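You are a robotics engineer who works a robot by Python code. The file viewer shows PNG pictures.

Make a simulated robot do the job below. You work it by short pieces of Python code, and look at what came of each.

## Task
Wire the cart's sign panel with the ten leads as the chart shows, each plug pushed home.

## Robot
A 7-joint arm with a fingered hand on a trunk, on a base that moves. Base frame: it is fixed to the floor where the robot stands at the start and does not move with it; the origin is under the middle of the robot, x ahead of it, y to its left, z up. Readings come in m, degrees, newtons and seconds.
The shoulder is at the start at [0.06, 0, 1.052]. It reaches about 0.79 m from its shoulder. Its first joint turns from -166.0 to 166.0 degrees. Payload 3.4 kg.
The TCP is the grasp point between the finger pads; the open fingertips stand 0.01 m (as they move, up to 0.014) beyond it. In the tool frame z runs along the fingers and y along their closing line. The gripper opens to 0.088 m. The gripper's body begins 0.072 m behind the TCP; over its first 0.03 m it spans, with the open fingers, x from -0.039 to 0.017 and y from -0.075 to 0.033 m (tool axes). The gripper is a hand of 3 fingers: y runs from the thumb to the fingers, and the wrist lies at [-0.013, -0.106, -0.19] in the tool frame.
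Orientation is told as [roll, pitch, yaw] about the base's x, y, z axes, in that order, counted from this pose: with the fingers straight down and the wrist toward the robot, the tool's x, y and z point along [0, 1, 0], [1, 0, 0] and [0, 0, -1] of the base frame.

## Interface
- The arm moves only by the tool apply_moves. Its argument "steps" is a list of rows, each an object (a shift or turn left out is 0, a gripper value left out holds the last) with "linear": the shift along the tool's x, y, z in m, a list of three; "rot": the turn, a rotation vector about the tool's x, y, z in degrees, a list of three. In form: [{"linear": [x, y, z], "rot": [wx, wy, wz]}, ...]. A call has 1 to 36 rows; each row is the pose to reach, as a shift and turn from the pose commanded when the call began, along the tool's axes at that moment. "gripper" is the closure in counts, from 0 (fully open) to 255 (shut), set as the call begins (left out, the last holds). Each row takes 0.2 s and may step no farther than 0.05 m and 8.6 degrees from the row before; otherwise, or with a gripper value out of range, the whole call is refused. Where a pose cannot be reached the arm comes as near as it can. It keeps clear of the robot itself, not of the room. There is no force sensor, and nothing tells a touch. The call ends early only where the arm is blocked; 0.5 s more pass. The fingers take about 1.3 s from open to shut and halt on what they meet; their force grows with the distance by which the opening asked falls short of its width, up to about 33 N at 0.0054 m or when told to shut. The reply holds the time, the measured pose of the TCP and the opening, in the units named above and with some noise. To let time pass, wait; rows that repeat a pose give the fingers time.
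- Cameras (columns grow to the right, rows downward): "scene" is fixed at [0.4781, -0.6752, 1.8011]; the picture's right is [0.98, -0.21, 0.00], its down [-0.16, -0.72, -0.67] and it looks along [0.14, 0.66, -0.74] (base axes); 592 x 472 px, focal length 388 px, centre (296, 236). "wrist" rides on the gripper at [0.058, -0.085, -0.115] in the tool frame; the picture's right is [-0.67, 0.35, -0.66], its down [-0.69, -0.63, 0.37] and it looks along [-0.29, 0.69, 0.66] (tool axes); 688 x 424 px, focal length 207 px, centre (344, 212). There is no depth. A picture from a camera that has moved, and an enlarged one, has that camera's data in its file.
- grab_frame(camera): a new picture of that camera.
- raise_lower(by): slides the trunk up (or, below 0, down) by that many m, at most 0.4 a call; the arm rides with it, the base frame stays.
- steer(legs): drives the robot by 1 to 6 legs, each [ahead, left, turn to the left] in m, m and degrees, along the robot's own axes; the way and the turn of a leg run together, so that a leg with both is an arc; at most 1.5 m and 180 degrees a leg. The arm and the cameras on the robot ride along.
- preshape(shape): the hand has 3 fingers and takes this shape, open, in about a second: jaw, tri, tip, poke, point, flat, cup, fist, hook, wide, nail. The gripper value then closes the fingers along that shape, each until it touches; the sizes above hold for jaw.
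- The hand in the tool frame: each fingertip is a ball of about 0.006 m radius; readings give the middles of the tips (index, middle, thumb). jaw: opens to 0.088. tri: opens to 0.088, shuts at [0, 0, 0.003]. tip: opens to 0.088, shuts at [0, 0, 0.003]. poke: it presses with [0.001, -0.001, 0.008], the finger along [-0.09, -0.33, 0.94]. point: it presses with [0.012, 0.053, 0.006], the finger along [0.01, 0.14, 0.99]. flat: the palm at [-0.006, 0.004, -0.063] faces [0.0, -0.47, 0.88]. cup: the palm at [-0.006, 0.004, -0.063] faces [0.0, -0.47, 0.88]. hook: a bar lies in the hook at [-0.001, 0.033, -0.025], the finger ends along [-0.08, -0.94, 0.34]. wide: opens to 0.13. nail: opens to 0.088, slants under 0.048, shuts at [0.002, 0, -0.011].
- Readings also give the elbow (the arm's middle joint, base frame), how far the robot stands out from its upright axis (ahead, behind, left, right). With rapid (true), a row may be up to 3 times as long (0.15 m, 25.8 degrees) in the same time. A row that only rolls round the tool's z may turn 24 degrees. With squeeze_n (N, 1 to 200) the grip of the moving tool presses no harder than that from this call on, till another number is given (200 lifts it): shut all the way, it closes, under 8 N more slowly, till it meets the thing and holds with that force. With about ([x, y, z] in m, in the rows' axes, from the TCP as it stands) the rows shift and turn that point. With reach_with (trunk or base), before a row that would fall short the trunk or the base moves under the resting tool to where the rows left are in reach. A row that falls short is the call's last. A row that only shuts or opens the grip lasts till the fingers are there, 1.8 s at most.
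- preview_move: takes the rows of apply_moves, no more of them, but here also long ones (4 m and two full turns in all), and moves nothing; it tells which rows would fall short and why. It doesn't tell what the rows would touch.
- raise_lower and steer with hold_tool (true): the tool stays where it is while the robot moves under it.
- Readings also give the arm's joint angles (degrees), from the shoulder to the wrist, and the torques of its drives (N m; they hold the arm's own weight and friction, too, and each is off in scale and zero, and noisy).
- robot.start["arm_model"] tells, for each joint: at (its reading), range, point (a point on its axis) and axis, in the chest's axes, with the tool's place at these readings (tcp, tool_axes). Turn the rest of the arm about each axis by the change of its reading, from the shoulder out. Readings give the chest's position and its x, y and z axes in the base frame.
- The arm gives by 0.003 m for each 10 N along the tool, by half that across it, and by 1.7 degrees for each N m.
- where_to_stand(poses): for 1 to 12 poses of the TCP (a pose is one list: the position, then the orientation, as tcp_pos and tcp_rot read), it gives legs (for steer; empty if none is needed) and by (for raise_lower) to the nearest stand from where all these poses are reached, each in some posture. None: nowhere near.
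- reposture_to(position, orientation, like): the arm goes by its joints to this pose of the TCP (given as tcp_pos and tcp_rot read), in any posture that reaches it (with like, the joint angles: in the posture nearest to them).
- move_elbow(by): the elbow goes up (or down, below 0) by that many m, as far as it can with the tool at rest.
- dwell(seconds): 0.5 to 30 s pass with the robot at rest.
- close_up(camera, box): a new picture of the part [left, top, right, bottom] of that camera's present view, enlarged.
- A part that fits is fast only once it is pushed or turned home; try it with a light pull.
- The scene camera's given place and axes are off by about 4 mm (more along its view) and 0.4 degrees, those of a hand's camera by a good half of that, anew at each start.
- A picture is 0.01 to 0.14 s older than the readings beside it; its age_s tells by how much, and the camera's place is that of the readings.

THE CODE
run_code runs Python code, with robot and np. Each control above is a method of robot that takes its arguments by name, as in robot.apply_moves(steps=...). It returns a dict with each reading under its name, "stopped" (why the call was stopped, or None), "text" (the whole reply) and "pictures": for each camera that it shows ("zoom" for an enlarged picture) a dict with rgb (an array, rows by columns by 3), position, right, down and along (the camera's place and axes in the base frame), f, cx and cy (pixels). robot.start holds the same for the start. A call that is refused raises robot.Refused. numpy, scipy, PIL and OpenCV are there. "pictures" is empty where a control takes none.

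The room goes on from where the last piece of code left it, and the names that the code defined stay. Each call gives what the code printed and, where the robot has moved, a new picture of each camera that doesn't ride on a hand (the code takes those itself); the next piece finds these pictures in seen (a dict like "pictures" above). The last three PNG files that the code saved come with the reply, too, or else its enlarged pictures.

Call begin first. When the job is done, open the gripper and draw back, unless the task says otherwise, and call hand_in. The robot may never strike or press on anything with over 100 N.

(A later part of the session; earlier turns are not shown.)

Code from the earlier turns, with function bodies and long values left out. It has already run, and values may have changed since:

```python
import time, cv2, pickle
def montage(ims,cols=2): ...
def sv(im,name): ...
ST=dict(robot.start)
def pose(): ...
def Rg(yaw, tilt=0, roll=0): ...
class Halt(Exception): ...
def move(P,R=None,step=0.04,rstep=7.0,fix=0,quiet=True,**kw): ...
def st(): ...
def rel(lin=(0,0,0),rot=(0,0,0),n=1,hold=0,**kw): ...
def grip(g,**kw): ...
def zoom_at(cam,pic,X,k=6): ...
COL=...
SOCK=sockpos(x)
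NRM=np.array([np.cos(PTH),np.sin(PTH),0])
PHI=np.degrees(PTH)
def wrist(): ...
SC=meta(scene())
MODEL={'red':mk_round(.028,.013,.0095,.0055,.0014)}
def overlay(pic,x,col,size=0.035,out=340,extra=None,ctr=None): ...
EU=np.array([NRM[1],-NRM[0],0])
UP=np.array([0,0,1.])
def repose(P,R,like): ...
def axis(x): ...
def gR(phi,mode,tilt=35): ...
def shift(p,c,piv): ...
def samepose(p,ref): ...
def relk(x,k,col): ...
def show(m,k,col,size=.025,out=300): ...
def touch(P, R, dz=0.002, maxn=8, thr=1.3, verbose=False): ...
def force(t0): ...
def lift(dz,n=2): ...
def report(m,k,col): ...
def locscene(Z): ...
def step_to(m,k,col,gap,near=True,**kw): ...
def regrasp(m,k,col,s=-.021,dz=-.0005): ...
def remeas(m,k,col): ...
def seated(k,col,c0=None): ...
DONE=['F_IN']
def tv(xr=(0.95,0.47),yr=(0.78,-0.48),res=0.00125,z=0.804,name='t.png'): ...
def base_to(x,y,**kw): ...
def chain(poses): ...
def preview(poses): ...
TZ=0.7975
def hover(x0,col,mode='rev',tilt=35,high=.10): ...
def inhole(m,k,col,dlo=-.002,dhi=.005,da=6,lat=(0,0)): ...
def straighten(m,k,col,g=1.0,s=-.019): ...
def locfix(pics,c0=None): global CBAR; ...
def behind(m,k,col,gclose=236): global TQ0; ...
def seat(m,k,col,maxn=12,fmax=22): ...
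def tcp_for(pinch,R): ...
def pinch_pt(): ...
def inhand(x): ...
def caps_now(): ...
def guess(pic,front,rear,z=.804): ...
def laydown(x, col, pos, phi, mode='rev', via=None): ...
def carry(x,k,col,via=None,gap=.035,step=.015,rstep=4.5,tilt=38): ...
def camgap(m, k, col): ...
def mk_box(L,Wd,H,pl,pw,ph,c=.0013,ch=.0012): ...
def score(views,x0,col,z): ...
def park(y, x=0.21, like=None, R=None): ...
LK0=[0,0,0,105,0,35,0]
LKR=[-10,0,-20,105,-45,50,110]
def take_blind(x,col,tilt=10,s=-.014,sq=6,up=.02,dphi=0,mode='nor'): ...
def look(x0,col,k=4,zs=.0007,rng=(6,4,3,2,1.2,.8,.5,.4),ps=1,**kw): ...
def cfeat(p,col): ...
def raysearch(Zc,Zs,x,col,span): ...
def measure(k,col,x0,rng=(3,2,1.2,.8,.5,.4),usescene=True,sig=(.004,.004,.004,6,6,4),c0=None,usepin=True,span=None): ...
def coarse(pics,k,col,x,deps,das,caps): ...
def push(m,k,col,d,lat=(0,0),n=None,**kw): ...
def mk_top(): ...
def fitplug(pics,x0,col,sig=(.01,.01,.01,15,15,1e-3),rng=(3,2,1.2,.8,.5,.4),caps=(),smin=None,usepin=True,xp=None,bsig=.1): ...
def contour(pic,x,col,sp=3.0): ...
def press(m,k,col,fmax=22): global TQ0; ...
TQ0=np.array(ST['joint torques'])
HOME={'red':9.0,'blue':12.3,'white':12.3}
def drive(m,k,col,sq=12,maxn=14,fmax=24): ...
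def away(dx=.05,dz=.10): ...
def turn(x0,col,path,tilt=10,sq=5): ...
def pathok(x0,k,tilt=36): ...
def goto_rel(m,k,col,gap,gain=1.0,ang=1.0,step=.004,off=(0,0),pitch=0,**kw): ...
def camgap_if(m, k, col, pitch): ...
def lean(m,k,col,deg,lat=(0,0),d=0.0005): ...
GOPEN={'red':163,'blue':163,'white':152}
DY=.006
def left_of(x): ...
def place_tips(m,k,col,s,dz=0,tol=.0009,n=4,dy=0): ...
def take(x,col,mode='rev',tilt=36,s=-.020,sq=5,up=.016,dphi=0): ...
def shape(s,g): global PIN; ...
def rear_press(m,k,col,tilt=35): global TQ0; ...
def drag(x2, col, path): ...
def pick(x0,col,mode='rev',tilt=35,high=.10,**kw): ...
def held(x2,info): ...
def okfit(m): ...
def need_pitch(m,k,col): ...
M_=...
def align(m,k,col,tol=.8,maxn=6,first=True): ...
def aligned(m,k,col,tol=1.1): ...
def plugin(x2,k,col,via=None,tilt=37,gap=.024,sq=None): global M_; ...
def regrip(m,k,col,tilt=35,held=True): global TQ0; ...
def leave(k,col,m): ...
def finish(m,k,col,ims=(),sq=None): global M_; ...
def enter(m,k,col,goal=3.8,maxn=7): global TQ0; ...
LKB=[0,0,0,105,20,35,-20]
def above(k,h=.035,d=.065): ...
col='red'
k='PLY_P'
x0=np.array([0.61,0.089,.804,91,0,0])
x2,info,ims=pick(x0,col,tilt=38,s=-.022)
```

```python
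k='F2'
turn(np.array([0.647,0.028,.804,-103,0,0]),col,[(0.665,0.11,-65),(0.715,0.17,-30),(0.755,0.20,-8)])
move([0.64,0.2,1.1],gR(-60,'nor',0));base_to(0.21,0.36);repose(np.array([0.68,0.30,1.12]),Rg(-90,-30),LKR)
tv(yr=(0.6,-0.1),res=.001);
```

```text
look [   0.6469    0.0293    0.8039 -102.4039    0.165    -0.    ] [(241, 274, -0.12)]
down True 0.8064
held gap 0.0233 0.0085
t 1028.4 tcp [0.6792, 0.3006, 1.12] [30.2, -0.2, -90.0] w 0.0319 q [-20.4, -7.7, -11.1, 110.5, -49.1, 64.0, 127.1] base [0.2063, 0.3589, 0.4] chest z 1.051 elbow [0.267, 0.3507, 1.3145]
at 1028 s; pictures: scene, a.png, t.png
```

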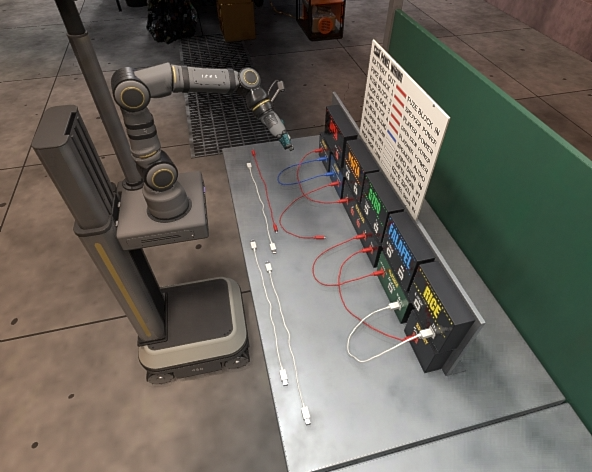

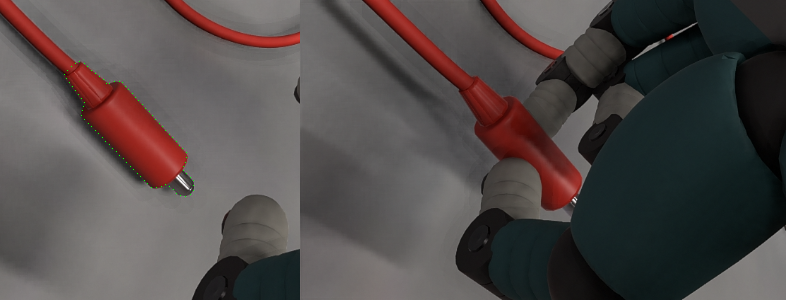

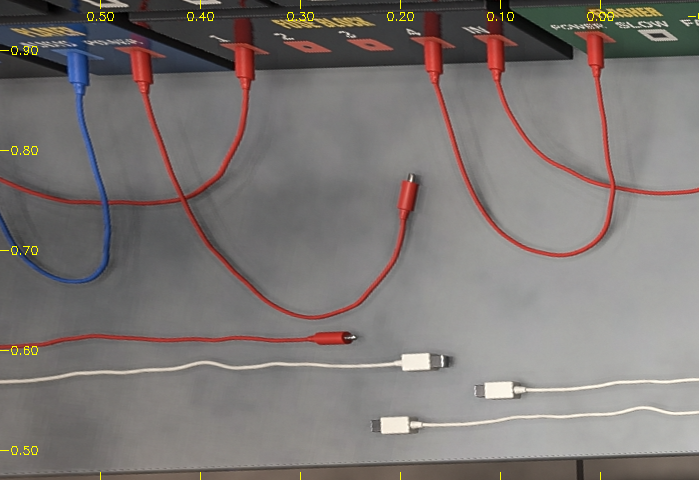

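```python
x0=np.array([0.769,0.189,.804,-11,0,0]);assert pathok(x0,k)
x2,info,ims=pick(x0,col,tilt=38,s=-.022);sv(montage(ims,3),'b.png');assert held(x2,info)
m=plugin(x2,k,col,via=[above(k,.012,.08)]);st()
```

```text
look [  0.7714   0.1878   0.8042 -12.2906  -0.2307   0.    ] [(193, 234, -0.08)]
down True 0.8074 (array([18.5,  6.4, -3.3]), array([-12.8,  -0.8,   0. ])) [(186, 258, -0.04)]
lifted (array([19.8,  1.5, -0.3]), array([-20.2,  -2. ,   0. ])) [(177, 246, -0.1)] 0.0079
t 1042.7 rel [-24.7  -0.8   0.3  -7.1  -1.4  -0. ] [(149, 177), (55, 78)] loc 223 inhand [18.9  3.2 -0.1]
t 1044.0 rel [-11.9  -0.1   0.5  -0.3   0.3   0. ] [(155, 179), (38, 76)] loc 226 inhand [18.2  2.7 -0.3]
t 1045.3 rel [-3.6  0.5  0.7  0.1  1.   0. ] [(105, 125), (38, 47)] loc 237 inhand [19.3  3.2 -1. ]
t 1046.1 in [ 1.4  0.2  0.6 -0.3  3.2  0. ] [(107, 162), (44, 146)] inhand [18.9  2.3 -0.8] F [-2. -1. -1.]
t 1046.9 in [2.3 0.4 0.9 2.6 1.7 0. ] [(109, 156), (40, 145)] inhand [19.2  2.7 -0. ] F [-3. -2. -1.]
t 1047.6 in [ 2.9  0.3  0.6 -0.3 -0.3  0. ] [(92, 133), (29, 145)] inhand [15.7  2.8 -0.6] F [-1. -3. -2.]
t 1048.1 in [ 2.9  0.1  0.4  0.5 -1.7  0. ] [(83, 135), (29, 144)] inhand [15.   2.3 -0.1] F [-3. -2. -1.]
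t 1048.9 in [3.1 0.2 0.6 2.3 0.4 0. ] [(86, 135), (30, 145)] inhand [14.8  2.1 -0.3] F [-1. -3. -2.]
t 1049.5 in [3.3 0.2 0.6 2.6 1.1 0. ] [(87, 135), (27, 145)] inhand [13.4  2.5  0.4] F [-6. -3. -0.]
t 1050.0 in [ 4.1  0.2  0.4  2.7 -0.3  0. ] [(84, 131), (26, 144)] inhand [13.8  3.4  0.2] F [-7. -4. -2.]
t 1050.6 in [4.7 0.3 0.7 2.  1.5 0. ] [(80, 119), (25, 145)] inhand [14.7  3.7 -1.2] F [-8. -5. -2.]
t 1051.2 in [5.  0.2 0.4 1.2 1.4 0. ] [(65, 126), (18, 146)] inhand [ 9.7  1.9 -1.1] F [-9. -6. -3.]
slant, slip or force
Traceback (most recent call last):
  File "code103", line 4, in <module>
    m=plugin(x2,k,col,via=[above(k,.012,.08)]);st()
  File "code92", line 30, in plugin
    return finish(m,k,col,ims,sq)
  File "code93", line 30, in finish
    if not ok: sv(montage(ims+show(m,k,col,.03),4),'a.png');raise Halt('not home')
                                                            ^^^^^^^^^^^^^^^^^^^^^^
Halt: not home
at 1051 s; pictures: scene, b.png, a.png
```

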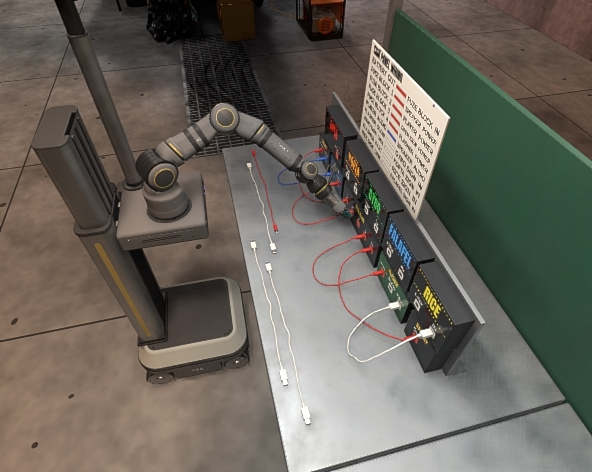

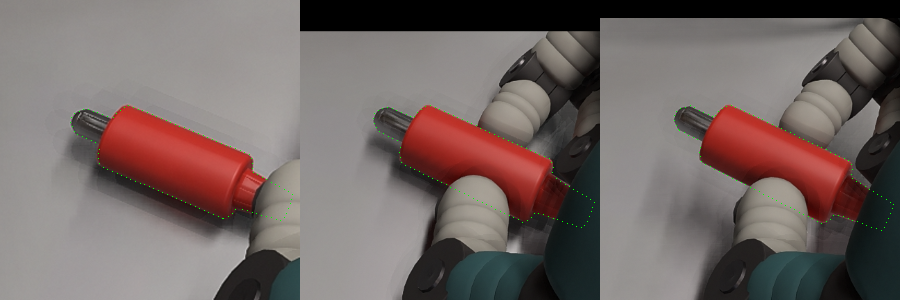

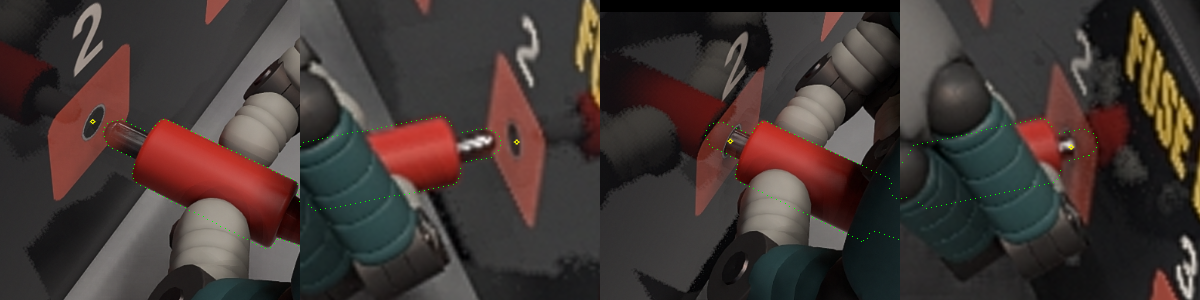

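```python
m=M_;rel(pose()[1].T@(-.003*NRM),n=1)
m=regrip(m,k,col);M_=m
m,ok=drive(m,k,col,14);M_=m;ims=show(m,k,col,.03)
if ok: m,i3=leave(k,col,m);DONE.append(k);ims+=i3
sv(montage(ims,4),'a.png')
```

```text
t 1056.6 in [ 4.5  0.3  1.  -1.9  5.6  0. ] [(141, 211), (67, 147)] inhand [21.5  4.4  3.1] F [ 1. -1. -2.]
t 1057.2 in [ 4.5  0.3  1.  -1.9  5.6  0. ] [(131, 208), (67, 147)] inhand [20.9  5.   3.4] F [ 1. -1. -1.]
t 1057.5 in [ 4.5  0.3  1.  -1.9  5.6  0. ] [(133, 209), (65, 147)] inhand [20.6  5.   3.3] F [ 3. -2. -3.]
t 1057.8 in [ 4.5  0.4  1.  -1.9  5.6  0. ] [(126, 202), (64, 147)] inhand [21.1  5.1  0.3] F [ 3. -2. -3.]
t 1058.1 in [ 4.5  0.3  1.  -2.   5.6  0. ] [(126, 202), (62, 147)] inhand [20.9  4.7 -0.2] F [ 1. -1. -2.]
t 1061.0 in [ 4.4  0.4  1.  -1.5  4.6  0. ] [(133, 178), (56, 148)] inhand [21.2  4.5  0.6] F [0. 0. 0.]
t 1061.6 in [4.4 0.4 0.8 0.3 1.9 0. ] [(126, 193), (53, 146)] inhand [21.5  3.5  0.8] F [-0. -0. -1.]
t 1062.4 in [4.3 0.5 1.  2.7 1.3 0. ] [(130, 185), (50, 145)] inhand [20.2  3.2  0.1] F [-1. -2. -1.]
t 1063.2 in [4.4 0.5 0.9 4.1 1.7 0. ] [(120, 182), (49, 145)] inhand [19.   2.2 -1.1] F [-4. -3. -1.]
t 1063.7 in [4.5 0.5 0.9 3.  1.2 0. ] [(122, 171), (47, 145)] inhand [20.1  3.3 -0.1] F [-3. -4.  0.]
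t 1064.3 in [ 4.5  0.3  0.7 -0.3 -1.1  0. ] [(116, 171), (49, 145)] inhand [20.   4.2  0. ] F [-8. -3. -1.]
t 1064.9 in [5.4 0.4 0.7 0.9 0.1 0. ] [(105, 148), (45, 145)] inhand [19.2  5.1 -1.5] F [-11.  -3.   0.]
t 1065.4 in [9.3 0.3 0.9 0.  1.8 0. ] [(101, 159), (38, 145)] inhand [19.   3.4  0.8] F [-10.  -3.   1.]
t 1066.0 in [9.7 0.4 0.8 0.2 0.7 0. ] [(93, 147), (33, 145)] inhand [17.9  3.4 -0.6] F [-15.  -4.   0.]
t 1071.5 in [ 9.2  0.4  0.9 -1.1  1.6  0. ] [(161, 178), (92, 146)] inhand [ 41.5   4.5 -21.6] F [ 1. -0.  1.]
at 1071 s; pictures: scene, a.png
```

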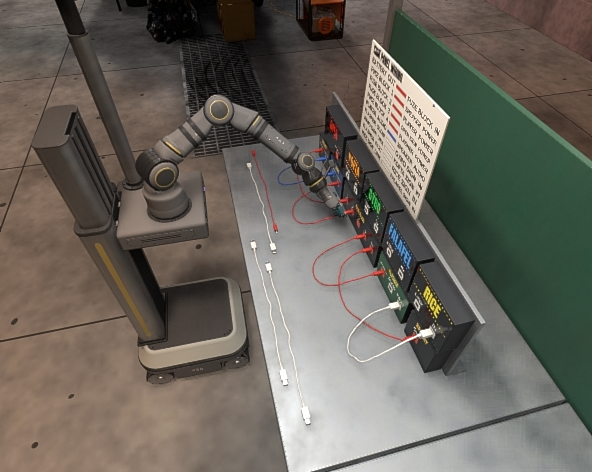

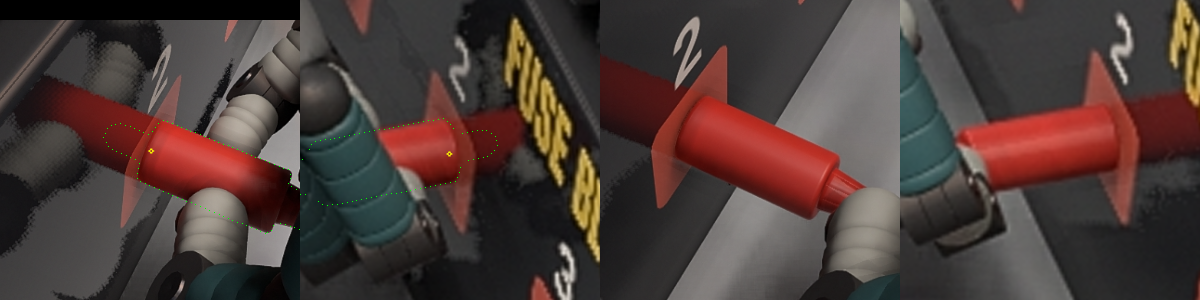

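```python
def check(k,tag=''):
    col=COL[k];pl=MODEL[col]['pl'];x=np.r_[SOCK[k]-.0003*NRM,PHI,1,0]
    W=wrist();Zw=samepose(zoom_at('wrist',W,SOCK[k]-.014*NRM,5.5),W)
    c,piv,li=locfix([W,Zw]);Zc=shift(Zw,c,piv);Zs,_,_=locscene(zoom_at('scene',SC,SOCK[k],6));caps=caps_now()
    x0=coarse([Zc,Zs],k,col,x,np.arange(pl-.0042,pl+.0004,.0006),np.arange(-4.5,4.6,1.5),caps)
    x,info,sd=fitplug([Zc,Zs],x0,col,sig=(.001,.0006,.0006,2,2,2 if col=='white' else 1e-3),rng=(1,.7,.5,.4),caps=caps,usepin=False)
    r=relk(x,k,col);print(k,'gap %.1f'%(pl*1000-r[0]),r[1:].round(1),[i[:2] for i in info])
    ims=[overlay(z,x,None,.028,200,ctr=SOCK[k]-.012*NRM) for z in(Zc,Zs)]
    cv2.putText(ims[0],k,(3,190),0,.5,(0,255,0),1)
    return np.vstack(ims),r
def hoverk(k,d=.085,h=.065): R=gR(PHI,'rev',35);move(tcp_for(SOCK[k]-d*NRM+h*UP-.015*EU,R),R)
away(.03,.05);ims=[]
for kk in ('F2','F1','PLY_P'):
    hoverk(kk);ims.append(check(kk)[0])
base_to(0.19,0.58)
for kk in ('PLY_A','SPK_A','SPK_P'):
    hoverk(kk);ims.append(check(kk)[0])
sv(np.hstack(ims),'a.png')
park(0.35,x=.12,R=Rg(0,0),like=LK0)
tv(yr=(0.78,-0.1),res=.001);
```

```text
F2 gap 0.4 [ 0.4  0.9 -1.1  1.7  0. ] [(207, 229), (133, 146)]
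F1 gap 0.6 [ 1.   0.5 -1.5  1.5  0. ] [(195, 229), (132, 142)]
PLY_P gap 0.3 [-0.1  0.5  0.4  3.  -0. ] [(201, 229), (128, 137)]
PLY_A gap -0.2 [ 0.4  0.7  0.   1.3 -0. ] [(203, 234), (124, 134)]
SPK_A gap 0.1 [0.4 0.7 0.1 0.9 0. ] [(210, 234), (119, 127)]
SPK_P gap 0.2 [0.3 0.9 0.6 1.  0. ] [(187, 229), (110, 123)]
t 1089.4 tcp [0.5921, 0.3047, 1.1202] [0.0, -0.1, -0.1] w 0.0269 q [0.7, -7.8, -9.7, 104.7, 6.8, 46.7, -13.4] base [0.1217, 0.3543, 0.1] chest z 1.051 elbow [0.1791, 0.3448, 1.3141]
at 1089 s; pictures: scene, a.png, t.png
```

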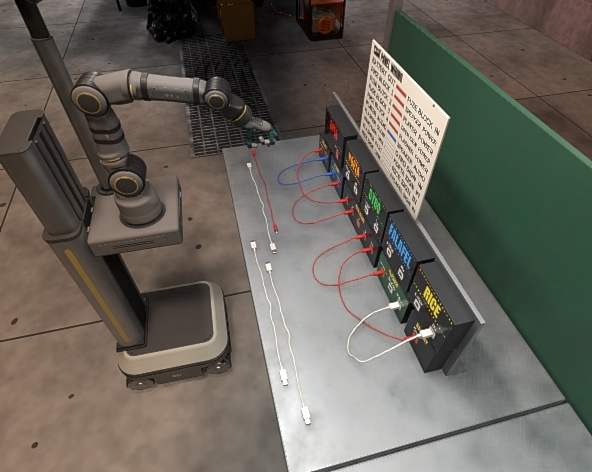

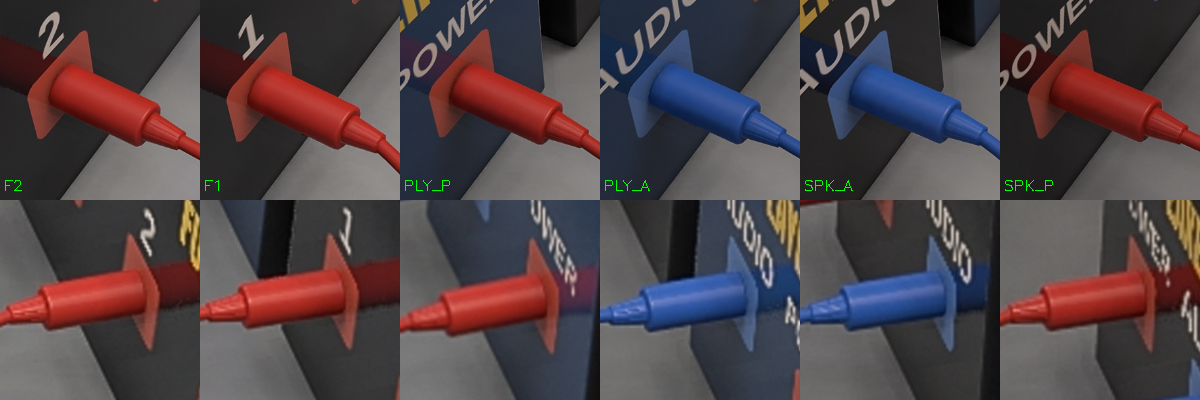

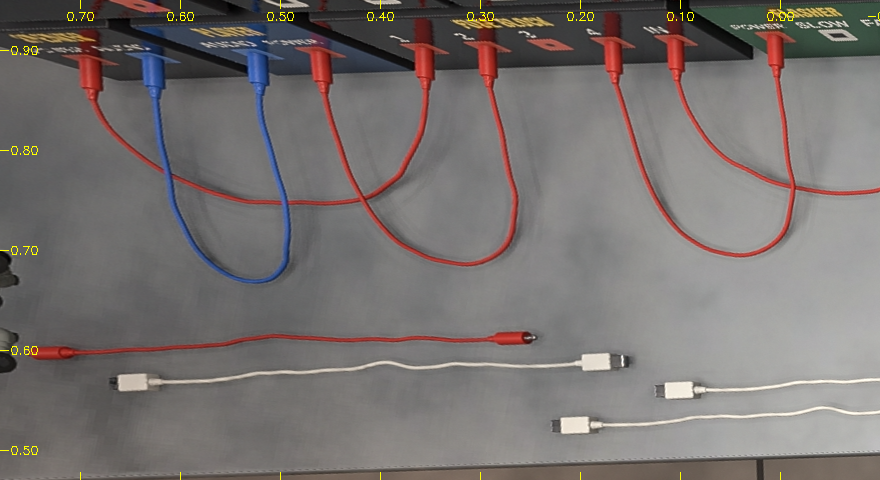

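```python
def turn(x0,col,path,tilt=10,sq=5,g=None,off=0):
    x,info,Z=hover(x0,col,'nor',tilt);im=overlay(Z,x,col,.04,300)
    if info[0][0]<.45*info[0][1]: sv(overlay(Z,x,col,.05,500),'a.png');raise Halt('look failed')
    if g: grip(g)
    x=x.copy();x[:3]+=off*left_of(x)
    a=take_blind(x,col,tilt,sq=sq);z=TZ+.028;sv(np.hstack([im,cv2.resize(a,(486,300))]),'a.png')
    f=np.array(ST['fingertips'])
    if not(.017<f[0,1]-f[2,1]<(.0265 if col!='white' else .031)): raise Halt('odd grip')
    for px,py,ph in path:
        R=gR(ph,'nor',tilt);move(tcp_for([px,py,z],R),R,step=.015,rstep=5)
    move(tcp_for([px,py,TZ+.009],R),R,step=.006);grip(GOPEN[col]);rel(hold=2);move(pose()[0]+[0,0,.04],step=.012)
base_to(0.15,0.2)
k='F3'
turn(np.array([0.612,0.251,.804,-90,0,0]),col,[(0.645,0.22,-65),(0.70,0.195,-35),(0.755,0.19,-8)],g=183,off=.003)
move([0.64,0.2,1.1],gR(-60,'nor',0));base_to(0.21,0.33);repose(np.array([0.68,0.27,1.12]),Rg(-90,-30),LKR)
tv(yr=(0.78,-0.05),res=.001);
```

```text
look [  0.6134   0.2548   0.8037 -88.4196   0.0676  -0.    ] [(230, 275, -0.17)]
down True 0.8058
held gap 0.0217 0.0081
t 1120.5 tcp [0.6794, 0.269, 1.1196] [29.8, 0.0, -90.1] w 0.0315 q [-15.1, -7.9, -6.5, 111.0, -48.2, 63.5, 126.3] base [0.2107, 0.3303, 0.4] chest z 1.0522 elbow [0.267, 0.3264, 1.3138]
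at 1121 s; pictures: scene, a.png, t.png
```

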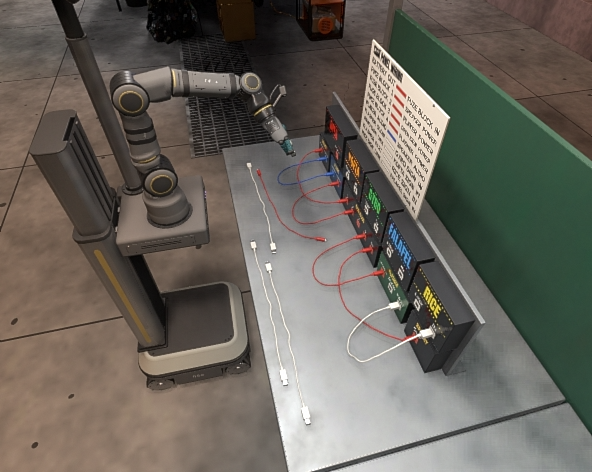

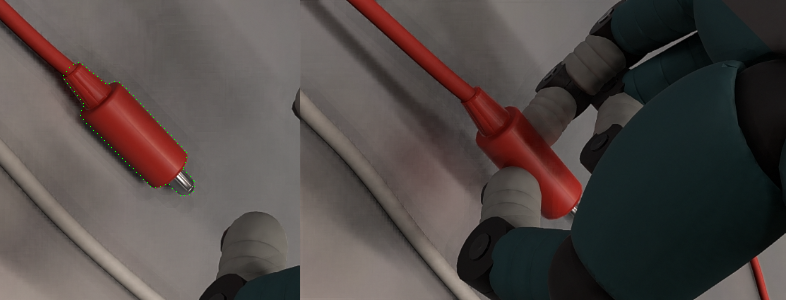

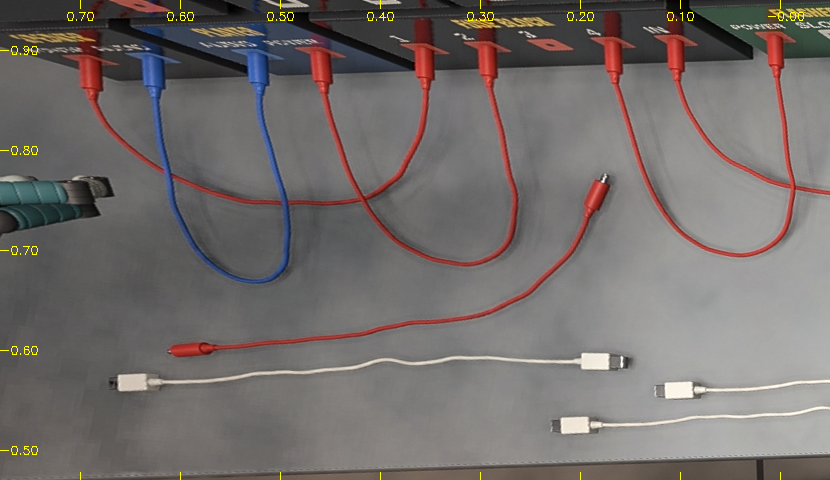

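```python
def drive(m,k,col,sq=12,maxn=16,fmax=24):
    home=0;rg=0
    m=push(m,k,col,0,gripper=255,squeeze_n=sq,n=1)
    for i in range(maxn):
        r=relk(m['x'],k,col);big=max(abs(r[3]),abs(r[4]));ih=inhand(m['xr'])[0]
        if m['info'][0][0]<.4*m['info'][0][1]: print('poor fit');return m,False
        home=home+1 if r[0]>HOME[col] else 0
        if home>=3 or (home>=2 and m['F'][0]<(-13 if col=='white' else -10.5)) or (home and ih[0]<14): return m,True
        if not home and ih[0]<15 and 3.6<r[0]<HOME[col]-2 and rg<2:
            rg+=1;print('regrip');rel(pose()[1].T@(-max(0,-m['F'][0]-2)*.0004*NRM),n=1);m=regrip(m,k,col);m=push(m,k,col,0,gripper=255,squeeze_n=sq+2,n=1);continue
        if big>7 or ih[0]<12 or m['F'][0]<-fmax: print('slant, slip or force');return m,False
        m=push(m,k,col,.0005 if (big>3.5 and not home) else .002 if big>2 else .003,straighten(m,k,col,.8))
    return m,False
x0=np.array([0.769,0.179,.804,-22,0,0]);assert pathok(x0,k)
x2,info,ims=pick(x0,col,tilt=38,s=-.0225);sv(montage(ims,3),'b.png');assert held(x2,info)
m=plugin(x2,k,col,via=[above(k,.012,.08)],sq=13);st()
```

```text
look [  0.7706   0.1764   0.8041 -25.6413  -0.4022  -0.    ] [(178, 229, -0.1)]
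down True 0.8067 (array([21.3,  7.9, -2.7]), array([-26.1,  -0.9,  -0. ])) [(194, 254, -0.05)]
lifted (array([19.6,  5.1, -5.5]), array([-48.2, -22.5,  -0.1])) [(117, 199, -0.04)] 0.0077
Traceback (most recent call last):
  File "code107", line 16, in <module>
    x2,info,ims=pick(x0,col,tilt=38,s=-.0225);sv(montage(ims,3),'b.png');assert held(x2,info)
                                                                                ~~~~^^^^^^^^^
AssertionError
at 1132 s; pictures: scene, b.png
```

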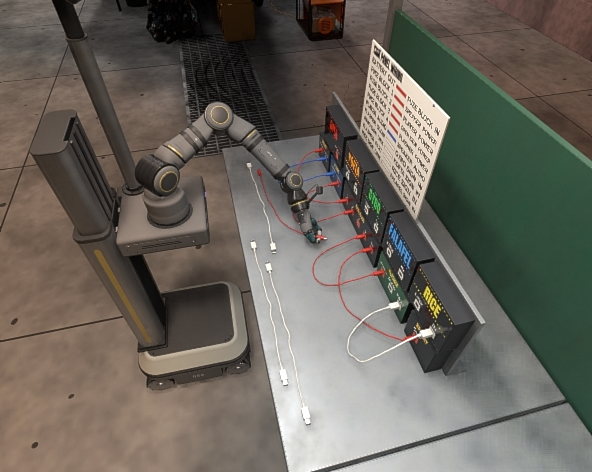

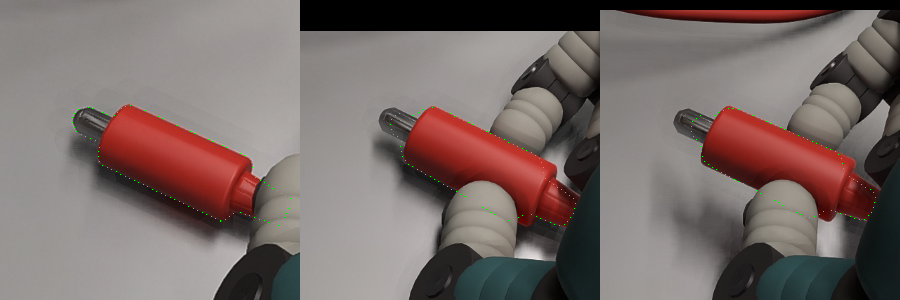

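```python
def nominal(s=.021):
    R=pose()[1];ph=np.degrees(np.arctan2(R[1,0],R[0,0]));xg=np.r_[pinch_pt(),ph,0,0];xg[:3]+=s*axis(xg)+.0035*left_of(xg)-.001*UP;return xg
def take(x,col,mode='rev',tilt=36,s=-.020,sq=5,up=.016,dphi=0,dy=None):
    x=x.copy();x[4]=0;pin=x[:3]+s*axis(x)-(DY if dy is None else dy)*left_of(x);R=gR(x[3]+dphi,mode,tilt)
    P=tcp_for([pin[0],pin[1],TZ+.0105],R)
    ok=touch(P,R)
    x1,info,sd,Z1=look(x,col,5,zs=.001,rng=(4,3,2,1.2,.8,.5,.4));print('down',ok,pinch_pt()[2].round(4),inhand(x1),info)
    grip(255,squeeze_n=sq);rel(hold=3);lift(up,4)
    best=None
    for ds in (0,-.002,.002):
        xg=nominal(-s+ds-.001)
        if best is None: x2,info,sd,Z2=look(xg,col,5,zs=.001,ps=2,rng=(4,3,2,1.2,.8,.5,.4))
        else: x2,info,sd=fitplug([Z2],xg,col,sig=(.003,.003,.001,6,2,1.4 if col=='white' else 1e-3),rng=(3,2,1.2,.8,.5,.4),caps=caps_now(),bsig=.15)
        sc=info[0][0]/info[0][1]
        if best is None or sc>best[0]: best=(sc,x2,info)
        if sc>.66: break
    sc,x2,info=best;print('lifted',inhand(x2),info,ST['gripper_width'])
    return x2,info,[overlay(Z2,x2,col,.03,300)]
m=measure(k,col,nominal(.022),rng=(4,3,2,1.2,.8,.5,.4),sig=(.004,.004,.002,5,2,5));report(m,k,col);x2=m['xr'];assert held(x2,m['info'])
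m=plugin(x2,k,col,via=[above(k,.012,.08)],sq=13);st()
```

```text
t 1131.6 rel [-112.3  -18.3  -30.9  -32.2   -1.     0. ] [(168, 182), (37, 83)] loc 161 inhand [20.4  1.9 -1.4]
t 1135.2 rel [-26.4   0.6   1.9  -7.2   0.7   0. ] [(164, 182), (61, 82)] loc 229 inhand [21.3  3.2  1.1]
t 1136.5 rel [-11.1  -1.    0.2  -1.6  -0.2   0. ] [(143, 185), (41, 79)] loc 239 inhand [20.3  4.4  0.9]
t 1137.6 rel [-3.9  1.1  0.8 -1.   0.7  0. ] [(111, 120), (36, 48)] loc 228 inhand [20.7  4.3 -0.5]
t 1138.3 rel [-1.7 -0.1  1.3 -0.4  1.6  0. ] [(114, 126), (44, 50)] loc 239 inhand [20.   4.2  0.7]
t 1138.7 rel [-1.6  0.   1.3  0.2  2.4  0. ] [(117, 128), (44, 48)] loc 247 inhand [20.   4.   0.7]
t 1139.7 rel [-1.2  0.4  0.1 -0.   3.5  0. ] [(116, 122), (44, 48)] loc 239 inhand [21.4  4.7 -0.7]
t 1140.4 in [1.  0.3 0.8 0.6 5.8 0. ] [(123, 155), (52, 150)] inhand [21.8  5.   1.1] F [-5.  2.  2.]
t 1141.3 in [ 1.6  0.3  0.8 -0.5  5.7  0. ] [(106, 142), (44, 150)] inhand [18.9  3.7 -0.8] F [-4. -0.  1.]
t 1141.9 in [1.8 0.3 0.8 0.4 1.6 0. ] [(105, 139), (45, 151)] inhand [18.5  2.1 -0.8] F [-4. -0.  0.]
t 1142.4 in [ 2.2  0.3  0.8  1.4 -0.1  0. ] [(102, 138), (43, 149)] inhand [18.9  2.8 -2.5] F [-6.  1.  1.]
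Traceback (most recent call last):
  File "code108", line 21, in <module>
    m=plugin(x2,k,col,via=[above(k,.012,.08)],sq=13);st()
  File "code92", line 30, in plugin
    return finish(m,k,col,ims,sq)
  File "code93", line 27, in finish
    if r[0]<2.5: sv(montage(ims+show(m,k,col,.03),4),'a.png');raise Halt('not entered')
                                                              ^^^^^^^^^^^^^^^^^^^^^^^^^
Halt: not entered
at 1142 s; pictures: scene, a.png
```

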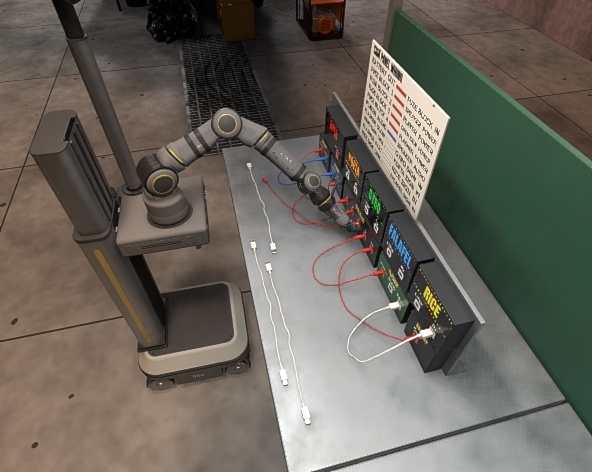

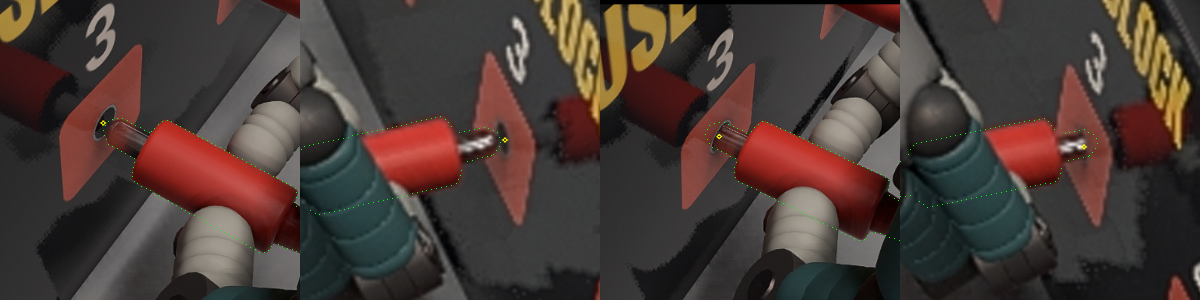

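```python
m=M_
m=push(m,k,col,.002,straighten(m,k,col,.8),gripper=255,squeeze_n=8);M_=m
m=finish(m,k,col,sq=13)
```

```text
t 1143.0 in [ 2.8  0.3  0.7  2.2 -2.2  0. ] [(96, 135), (38, 148)] inhand [16.2  3.7 -0.4] F [-7. -0.  1.]
t 1143.6 in [ 3.1  0.2  0.6  6.2 -2.1  0. ] [(109, 161), (35, 146)] inhand [19.2  1.1  0.5] F [-6. -3. -0.]
t 1144.2 in [3.4 0.2 0.6 2.5 0.6 0. ] [(104, 138), (36, 148)] inhand [19.2  2.1 -2.9] F [-7. -4.  0.]
t 1144.6 in [4.  0.4 0.8 2.  2.8 0. ] [(102, 139), (38, 151)] inhand [18.4  1.7  1.6] F [-8. -4. -2.]
t 1145.1 in [4.5 0.4 0.8 0.7 1.  0. ] [(97, 125), (37, 151)] inhand [17.2  1.3 -0.4] F [-11.  -4.  -2.]
t 1145.8 in [ 5.6  0.5  0.7  1.8 -0.8  0. ] [(101, 145), (31, 149)] inhand [17.1  1.4 -0.4] F [-16.  -3.  -2.]
t 1146.3 in [ 9.4  0.4  0.6 -0.3  0.6  0. ] [(85, 136), (24, 151)] inhand [14.9  1.4  1. ] F [-13.  -5.  -1.]
t 1146.9 in [ 9.5  0.4  0.2 -0.6 -0.4  0. ] [(76, 131), (20, 151)] inhand [12.6  3.   0.3] F [-15.  -3.  -4.]
t 1152.1 in [ 8.7  0.2  1.  -1.1  4.7  0. ] [(157, 166), (67, 150)] inhand [ 39.5   0.5 -20.2] F [-2.  1.  1.]
at 1152 s; pictures: scene, a.png
```

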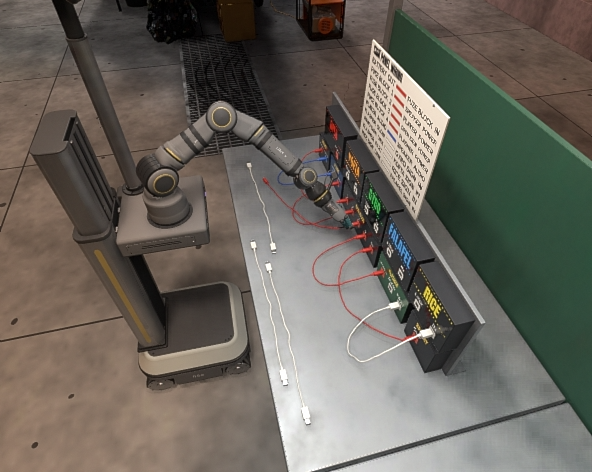

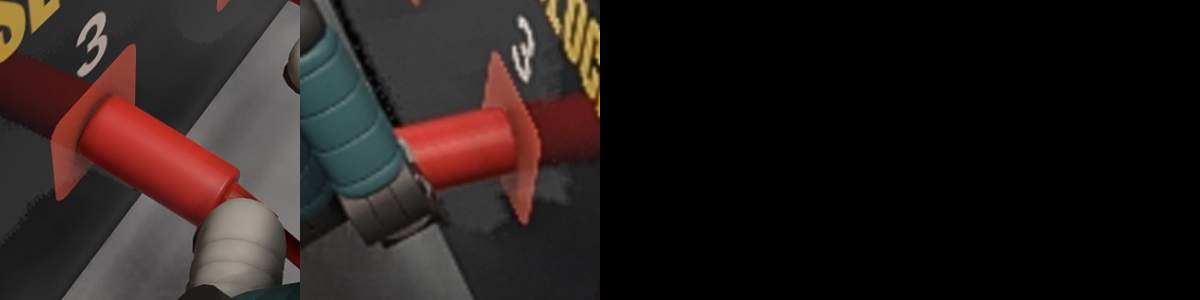

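```python
def rear_press(m,k,col,tilt=35):
    global TQ0
    R=gR(PHI,'rev',tilt);xr=m['xr'];L=MODEL[col]['L'];T=xr[:3]-(L+.009)*axis(xr)
    grip(195 if col!='white' else 190)
    move(tcp_for(T+.025*UP-.004*NRM,R),R,step=.02);m=inhole(m,k,col,-.002,.002,4.5)
    xr=m['xr'];T=xr[:3]-(L+.009)*axis(xr);move(tcp_for(T,R),R,step=.005);m=inhole(m,k,col,-.002,.002,4.5)
    m=place_tips(m,k,col,-L-.008,dz=0)
    grip(236,squeeze_n=4);TQ0=np.array(ST['joint torques']);m=inhole(m,k,col,-.002,.001,4.5)
    for i in range(8):
        r=relk(m['x'],k,col);big=max(abs(r[3]),abs(r[4]))
        if (r[0]>HOME[col]+.2 and big<2.5 and m['F'][0]<-10) or m['F'][0]<-16 or inhand(m['xr'])[0][0]<L*1000+.5: break
        m=push(m,k,col,.002 if big>2 else .003,straighten(m,k,col,.7,-L-.004))
    rel(pose()[1].T@(-0.008*NRM),n=3);grip(195 if col!='white' else 190)
    rel(pose()[1].T@(-0.006*NRM+0.018*UP),n=4);m=inhole(m,k,col,-.003,.003,4.5)
    return m,[overlay(m[z],m['x'],None,.028,300,ctr=SOCK[k]-.012*NRM) for z in('Zw','Zs')]
def touchup(m,k,col):
    p,R=pose();move(p-0.025*NRM+0.04*UP,R,step=.02);shape('tip',195)
    m=inhole(m,k,col,-.002,.002,4.5);return rear_press(m,k,col)
m,ims=touchup(m,k,col);sv(montage(ims,2),'a.png')
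```

```text
t 1155.8 in [ 8.6  0.3  1.2 -0.7  5.3  0. ] [(182, 189), (142, 151)] inhand [ 55.9  -1.4 -49.7] F [-6.  3.  5.]
t 1157.0 in [ 8.7  0.4  1.3 -0.6  5.6  0. ] [(154, 155), (107, 151)] inhand [ 40.2  -0.  -22.4] F [-2.  1.  1.]
t 1158.6 in [ 8.7  0.4  1.  -0.8  4.9  0. ] [(206, 232), (123, 151)] inhand [38.6  1.5  2.5] F [-3.  2.  3.]
t 1159.2 in [ 8.7  0.3  1.  -0.8  4.8  0. ] [(200, 233), (118, 150)] inhand [37.3 -0.3  3.3] F [-2.  1.  2.]
t 1160.1 in [ 8.7  0.3  0.8 -1.5  3.1  0. ] [(190, 200), (117, 151)] inhand [37.3  0.2  3.4] F [0. 0. 0.]
t 1160.6 in [ 8.7  0.3  0.8 -1.5  3.1  0. ] [(171, 187), (107, 151)] inhand [34.7  2.1  2.5] F [-1.  1.  1.]
t 1161.1 in [ 8.7  0.4  0.8 -0.8  2.9  0. ] [(166, 187), (99, 150)] inhand [33.5  1.3 -0.2] F [-1.  0. -1.]
t 1161.7 in [8.8 0.5 0.7 0.4 0.7 0. ] [(164, 189), (90, 151)] inhand [29.8  0.8  1.9] F [-3.  1. -2.]
t 1162.7 in [ 8.9  0.7  0.3  2.7 -1.4  0. ] [(144, 190), (75, 147)] inhand [27.5  0.2 -0.1] F [-1.  1. -1.]
t 1167.5 in [ 8.9  0.5  0.5  2.3 -1.7  0. ] [(182, 188), (101, 147)] inhand [ 40.4  -0.9 -18.1] F [-0.  1.  0.]
at 1167 s; pictures: scene, a.png
```

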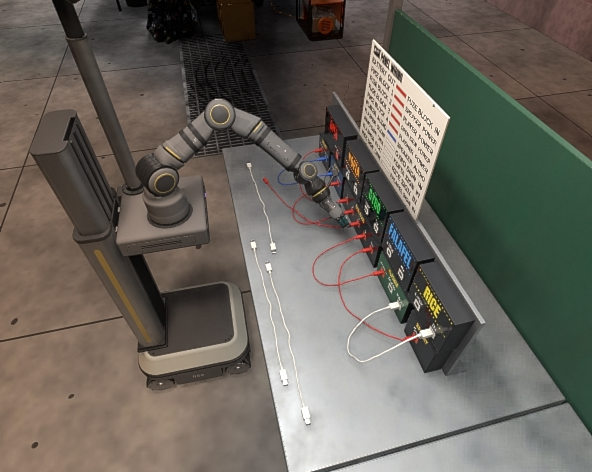

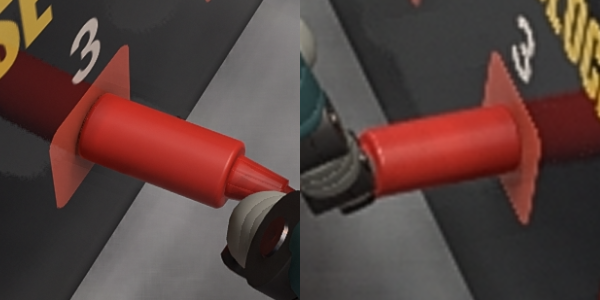

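```python
def rear_press(m,k,col,tilt=35):
    global TQ0
    R=gR(PHI,'rev',tilt);xr=m['xr'];L=MODEL[col]['L'];T=xr[:3]-(L+.009)*axis(xr)
    grip(195 if col!='white' else 190)
    if np.linalg.norm(pinch_pt()-T)>.03: move(tcp_for(T+.025*UP-.004*NRM,R),R,step=.02);m=inhole(m,k,col,-.002,.002,4.5)
    xr=m['xr'];T=xr[:3]-(L+.009)*axis(xr)+.002*UP;move(tcp_for(T,R),R,step=.005);m=inhole(m,k,col,-.002,.002,4.5)
    m=place_tips(m,k,col,-L-.008,dz=.0012,tol=.0008,n=6)
    grip(242,squeeze_n=6);rel(hold=2);TQ0=np.array(ST['joint torques']);m=inhole(m,k,col,-.002,.001,4.5);print(ST['fingertips'][::2])
    for i in range(8):
        r=relk(m['x'],k,col);big=max(abs(r[3]),abs(r[4]))
        if (r[0]>HOME[col]+.2 and big<2.5 and m['F'][0]<-10) or m['F'][0]<-16 or inhand(m['xr'])[0][0]<L*1000-.5: break
        m=push(m,k,col,.002 if big>2 else .003,straighten(m,k,col,.7,-L-.004))
    rel(pose()[1].T@(-0.005*NRM),n=2);grip(195 if col!='white' else 190)
    rel(pose()[1].T@(-0.009*NRM+0.018*UP),n=4);m=inhole(m,k,col,-.003,.003,4.5)
    return m,[overlay(m[z],m['x'],None,.028,300,ctr=SOCK[k]-.012*NRM) for z in('Zw','Zs')]
m,ims=rear_press(m,k,col);sv(montage(ims,2),'a.png')
```

```text
t 1168.9 in [ 8.9  0.6  0.3  2.1 -1.9  0. ] [(203, 231), (113, 147)] inhand [37.1  1.3 -4. ] F [-1.  0.  0.]
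t 1169.4 in [ 8.9  0.5  0.3  2.1 -2.   0. ] [(202, 231), (112, 147)] inhand [37.2  0.2 -2.4] F [ 0. -1. -0.]
t 1172.0 in [ 8.9  0.4  0.3  1.  -1.8  0. ] [(163, 176), (105, 148)] inhand [37.5  0.9 -2.3] F [0. 0. 0.]
[[0.0011, 0.0064, 0.0039], [-0.0005, -0.0078, 0.0024]]
t 1172.5 in [ 8.9  0.4  0.4  0.8 -1.4  0. ] [(152, 157), (102, 149)] inhand [35.5  1.  -3. ] F [-5. -0.  1.]
t 1173.1 in [9.1 0.6 0.8 1.7 1.3 0. ] [(163, 165), (99, 150)] inhand [33.7 -0.6 -1.1] F [-7. -0.  1.]
t 1173.6 in [9.4 0.6 0.8 2.6 1.5 0. ] [(145, 151), (94, 150)] inhand [32.6  1.1 -0.6] F [-10.  -0.   1.]
t 1174.1 in [9.3 0.7 0.7 2.7 1.1 0. ] [(149, 151), (90, 149)] inhand [31.4  1.7 -1.9] F [-12.  -1.   1.]
t 1174.6 in [9.6 0.7 0.6 2.5 0.4 0. ] [(139, 154), (90, 149)] inhand [32.4  1.5 -3.8] F [-15.  -3.   0.]
t 1178.3 in [ 9.4  0.3  0.6 -0.3 -0.3  0. ] [(167, 182), (87, 151)] inhand [ 39.   -0.6 -18.9] F [ 1. -0.  0.]
at 1178 s; pictures: scene, a.png
```

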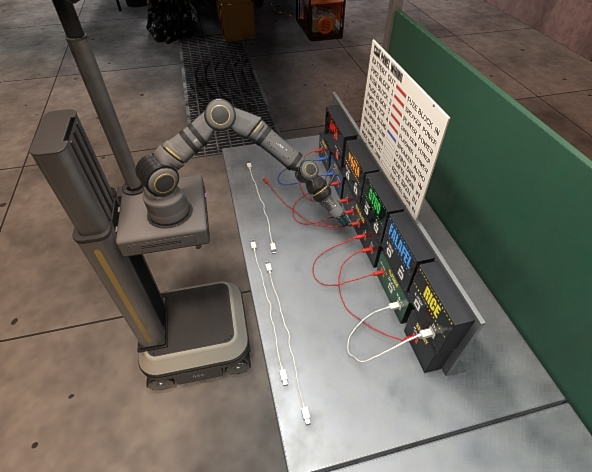

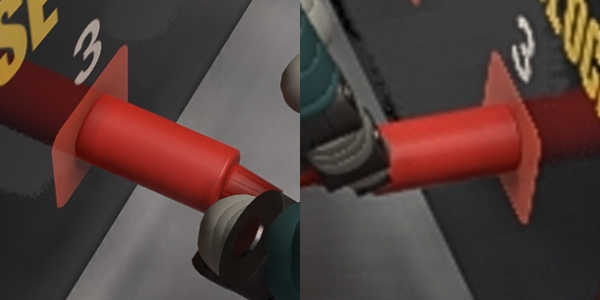

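```python
import io,contextlib
def from_hover(kk):
    hoverk(kk,.07,.05);pl=MODEL[COL[kk]]['pl'];x=np.r_[SOCK[kk]-.0003*NRM,PHI,1,0]
    return inhole(dict(x=x,c=None),kk,COL[kk],-.003,.001,4.5)
def quiet_press(kk):
    buf=io.StringIO()
    try:
        with contextlib.redirect_stdout(buf):
            m=from_hover(kk);m,im=rear_press(m,kk,COL[kk])
    finally:
        L=buf.getvalue().strip().split('\n');print(kk);print('\n'.join([L[0]]+L[-3:]))
    p,R=pose();move(p-0.02*NRM+0.035*UP,R,step=.02)
    return im
p,R=pose();move(p-0.02*NRM+0.035*UP,R,step=.02)
ims=quiet_press('F1');base_to(0.2,0.47);ims+=quiet_press('PLY_P');sv(montage(ims,4),'a.png')
shape('nail',163)
park(0.52,x=.17,R=Rg(0,-20),like=LKB)
tv(yr=(0.78,-0.05),res=.001);
```

```text
F1
t 1180.8 in [ 8.9  1.   0.5 -1.5  1.5  0. ] [(198, 229), (132, 142)] inhand [ 72.8 -12.8 -47.8] F [0. 1. 2.]
t 1188.5 in [9.3 0.8 0.8 1.1 0.6 0. ] [(169, 182), (91, 141)] inhand [31.8  1.7 -1.2] F [-7.  1.  1.]
t 1189.0 in [9.6 0.9 0.8 1.5 0.8 0. ] [(168, 182), (90, 141)] inhand [32.6  1.5 -1. ] F [-11.   1.   1.]
t 1192.1 in [ 9.3  0.7  0.8  0.7  0.9 -0. ] [(154, 172), (94, 141)] inhand [ 40.9   0.4 -16.7] F [ 2.  0. -0.]
PLY_P
t 1195.4 in [ 9.2 -0.1  0.4  0.3  2.9  0. ] [(199, 228), (127, 137)] inhand [ 71.8 -17.  -48.4] F [-2.  2.  2.]
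t 1204.4 in [ 9.5 -0.3  0.3 -1.3  0.7 -0. ] [(151, 186), (63, 137)] inhand [28.4  1.6 -1.6] F [-8. -0. -0.]
t 1205.0 in [ 9.7 -0.3  0.2 -0.8 -0.5 -0. ] [(126, 185), (52, 136)] inhand [21.9  0.6  0.9] F [-3. -0. -1.]
t 1208.3 in [ 9.4 -0.1  0.4 -0.5  0.  -0. ] [(138, 154), (79, 136)] inhand [ 35.5  -0.8 -20.3] F [ 1. -0. -0.]
t 1219.1 tcp [0.6344, 0.4694, 1.1205] [19.9, 0.0, 0.0] w 0.0322 q [4.4, -4.8, -17.7, 104.7, 34.4, 54.2, -29.5] base [0.165, 0.5195, 0.3] chest z 1.0526 elbow [0.2383, 0.506, 1.3137]
at 1219 s; pictures: scene, a.png, t.png
```

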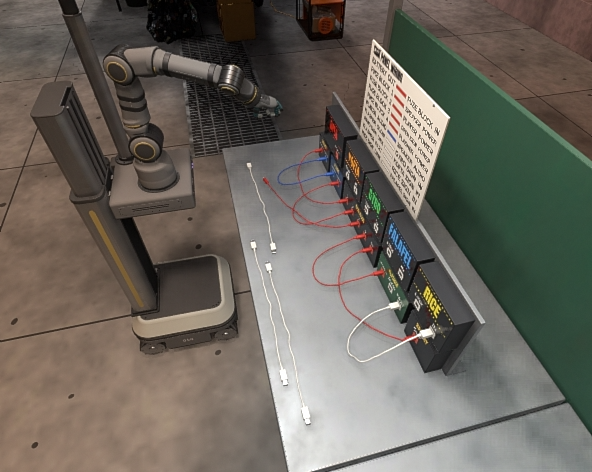

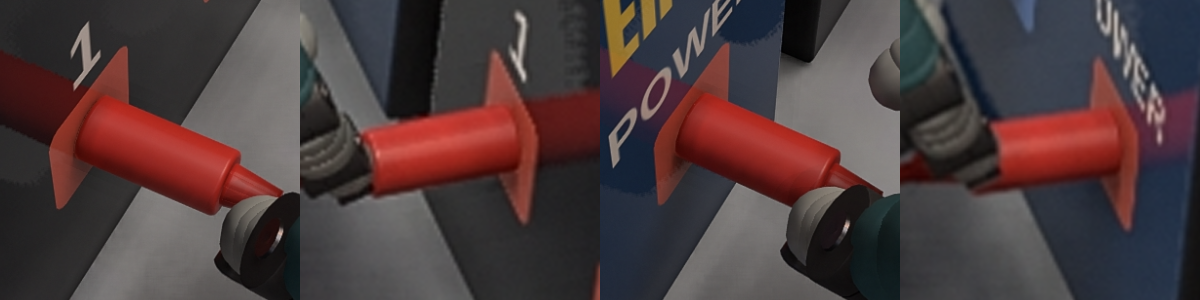

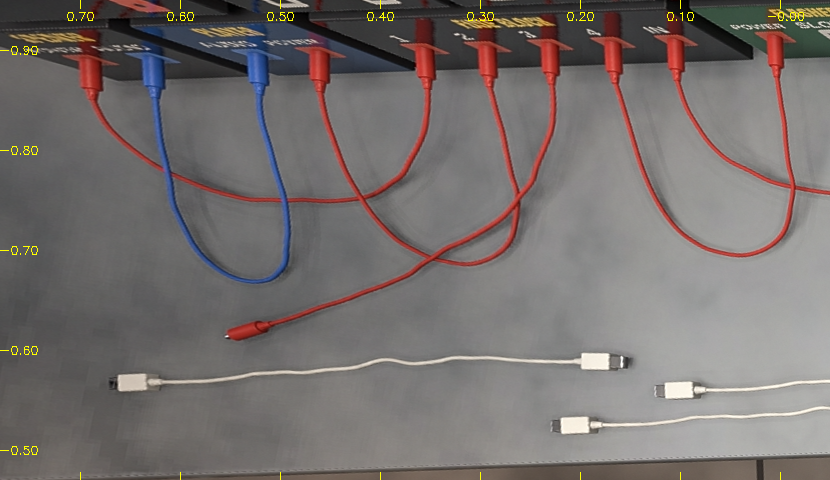

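```python
k='OPEN';col='red';x0=np.array([0.616,0.548,.804,108,0,0]);assert pathok(x0,k)
x2,info,ims=pick(x0,col,tilt=39,s=-.0225,sq=6);sv(montage(ims,3),'b.png');assert held(x2,info)
m=plugin(x2,k,col,via=[(tcp_for([0.68,0.50,0.88],gR(70,'rev',38)),gR(70,'rev',38)),(tcp_for([0.77,0.465,0.94],gR(25,'rev',38)),gR(25,'rev',38))],sq=13);st()
```

```text
look [  0.6162   0.5485   0.8041 106.9726   0.1448   0.    ] [(177, 248, -0.17)]
down True 0.8068 (array([22.5,  7.7, -2.5]), array([106.4,  -0.4,   0. ])) [(187, 251, -0.06)]
lifted (array([22. , -0. , -0.2]), array([102.7,   1. ,  -0. ])) [(170, 246, 0.04)] 0.0087
t 1237.7 rel [-29.    4.    7.1  -3.2  15.8   0. ] [(162, 176), (57, 79)] loc 216 inhand [20.   2.8  4.5]
approach pitch 4.0
t 1239.3 rel [-11.9  -0.2   2.3  -0.6   6.8   0. ] [(142, 177), (45, 75)] loc 181 inhand [19.9  4.   0.9]
t 1240.2 rel [-3.   0.4  0.8 -0.3  8.1  0. ] [(95, 123), (41, 47)] loc 160 inhand [21.   1.5  1.3]
t 1241.1 in [1.4 0.5 0.4 0.  9.2 0. ] [(92, 138), (33, 142)] inhand [20.1  3.6  0.7] F [-2. -1. -1.]
t 1241.9 in [2.2 0.3 0.9 1.8 9.7 0. ] [(85, 136), (35, 142)] inhand [19.7  1.7  3. ] F [-2. -1. -1.]
lean -0.0053
t 1243.1 in [2.5 0.4 0.9 1.5 5.1 0. ] [(96, 141), (40, 140)] inhand [19.4  1.5  1.1] F [-3. -2. -2.]
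lean 0.0155
t 1244.2 in [2.7 0.7 0.6 0.5 2.  0. ] [(107, 142), (39, 140)] inhand [19.7  3.1  0.4] F [ 1. -0.  0.]
t 1245.0 in [2.8 0.6 0.6 2.1 0.1 0. ] [(105, 143), (40, 140)] inhand [19.6  1.5  0.3] F [0. 0. 0.]
t 1245.5 in [2.8 0.6 0.6 2.1 0.3 0. ] [(102, 142), (40, 140)] inhand [19.3  1.6  0.6] F [-3.  0.  1.]
t 1246.0 in [3.9 0.4 0.8 2.3 0.  0. ] [(101, 139), (40, 139)] inhand [17.8  2.1 -0.9] F [-4. -0.  0.]
t 1246.6 in [ 4.7  0.4  1.   2.2 -0.8  0. ] [(99, 143), (37, 139)] inhand [18.   2.3  0.5] F [-6. -1. -0.]
t 1247.2 in [ 5.2  0.3  0.7  1.3 -0.   0. ] [(97, 142), (35, 140)] inhand [16.6  2.2 -0.1] F [-8. -1.  0.]
t 1247.7 in [8.9 0.2 1.2 0.3 3.1 0. ] [(98, 139), (28, 141)] inhand [18.8  1.9  1.5] F [-5. -2.  1.]
t 1248.4 in [ 9.3  0.   0.5 -1.2 -0.7  0. ] [(86, 136), (26, 139)] inhand [15.9  2.2 -0.4] F [-9. -2. -0.]
t 1248.9 in [ 9.5  0.4  0.6 -0.4  0.4  0. ] [(73, 137), (19, 140)] inhand [13.5  2.3  1.2] F [-10.  -1.   1.]
t 1253.9 in [ 8.6  0.6  1.4 -0.7  5.9  0. ] [(131, 143), (69, 142)] inhand [ 37.4   2.3 -20. ] F [4. 1. 1.]
t 1253.9 tcp [0.8486, 0.448, 0.9595] [35.5, -0.3, -85.0] w 0.0279 q [-14.8, 43.4, -18.7, 75.9, 136.4, -37.2, -48.2] base [0.165, 0.5195, 0.3] chest z 1.0514 elbow [0.4301, 0.5631, 1.2184]
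at 1254 s; pictures: scene, b.png, a.png
```

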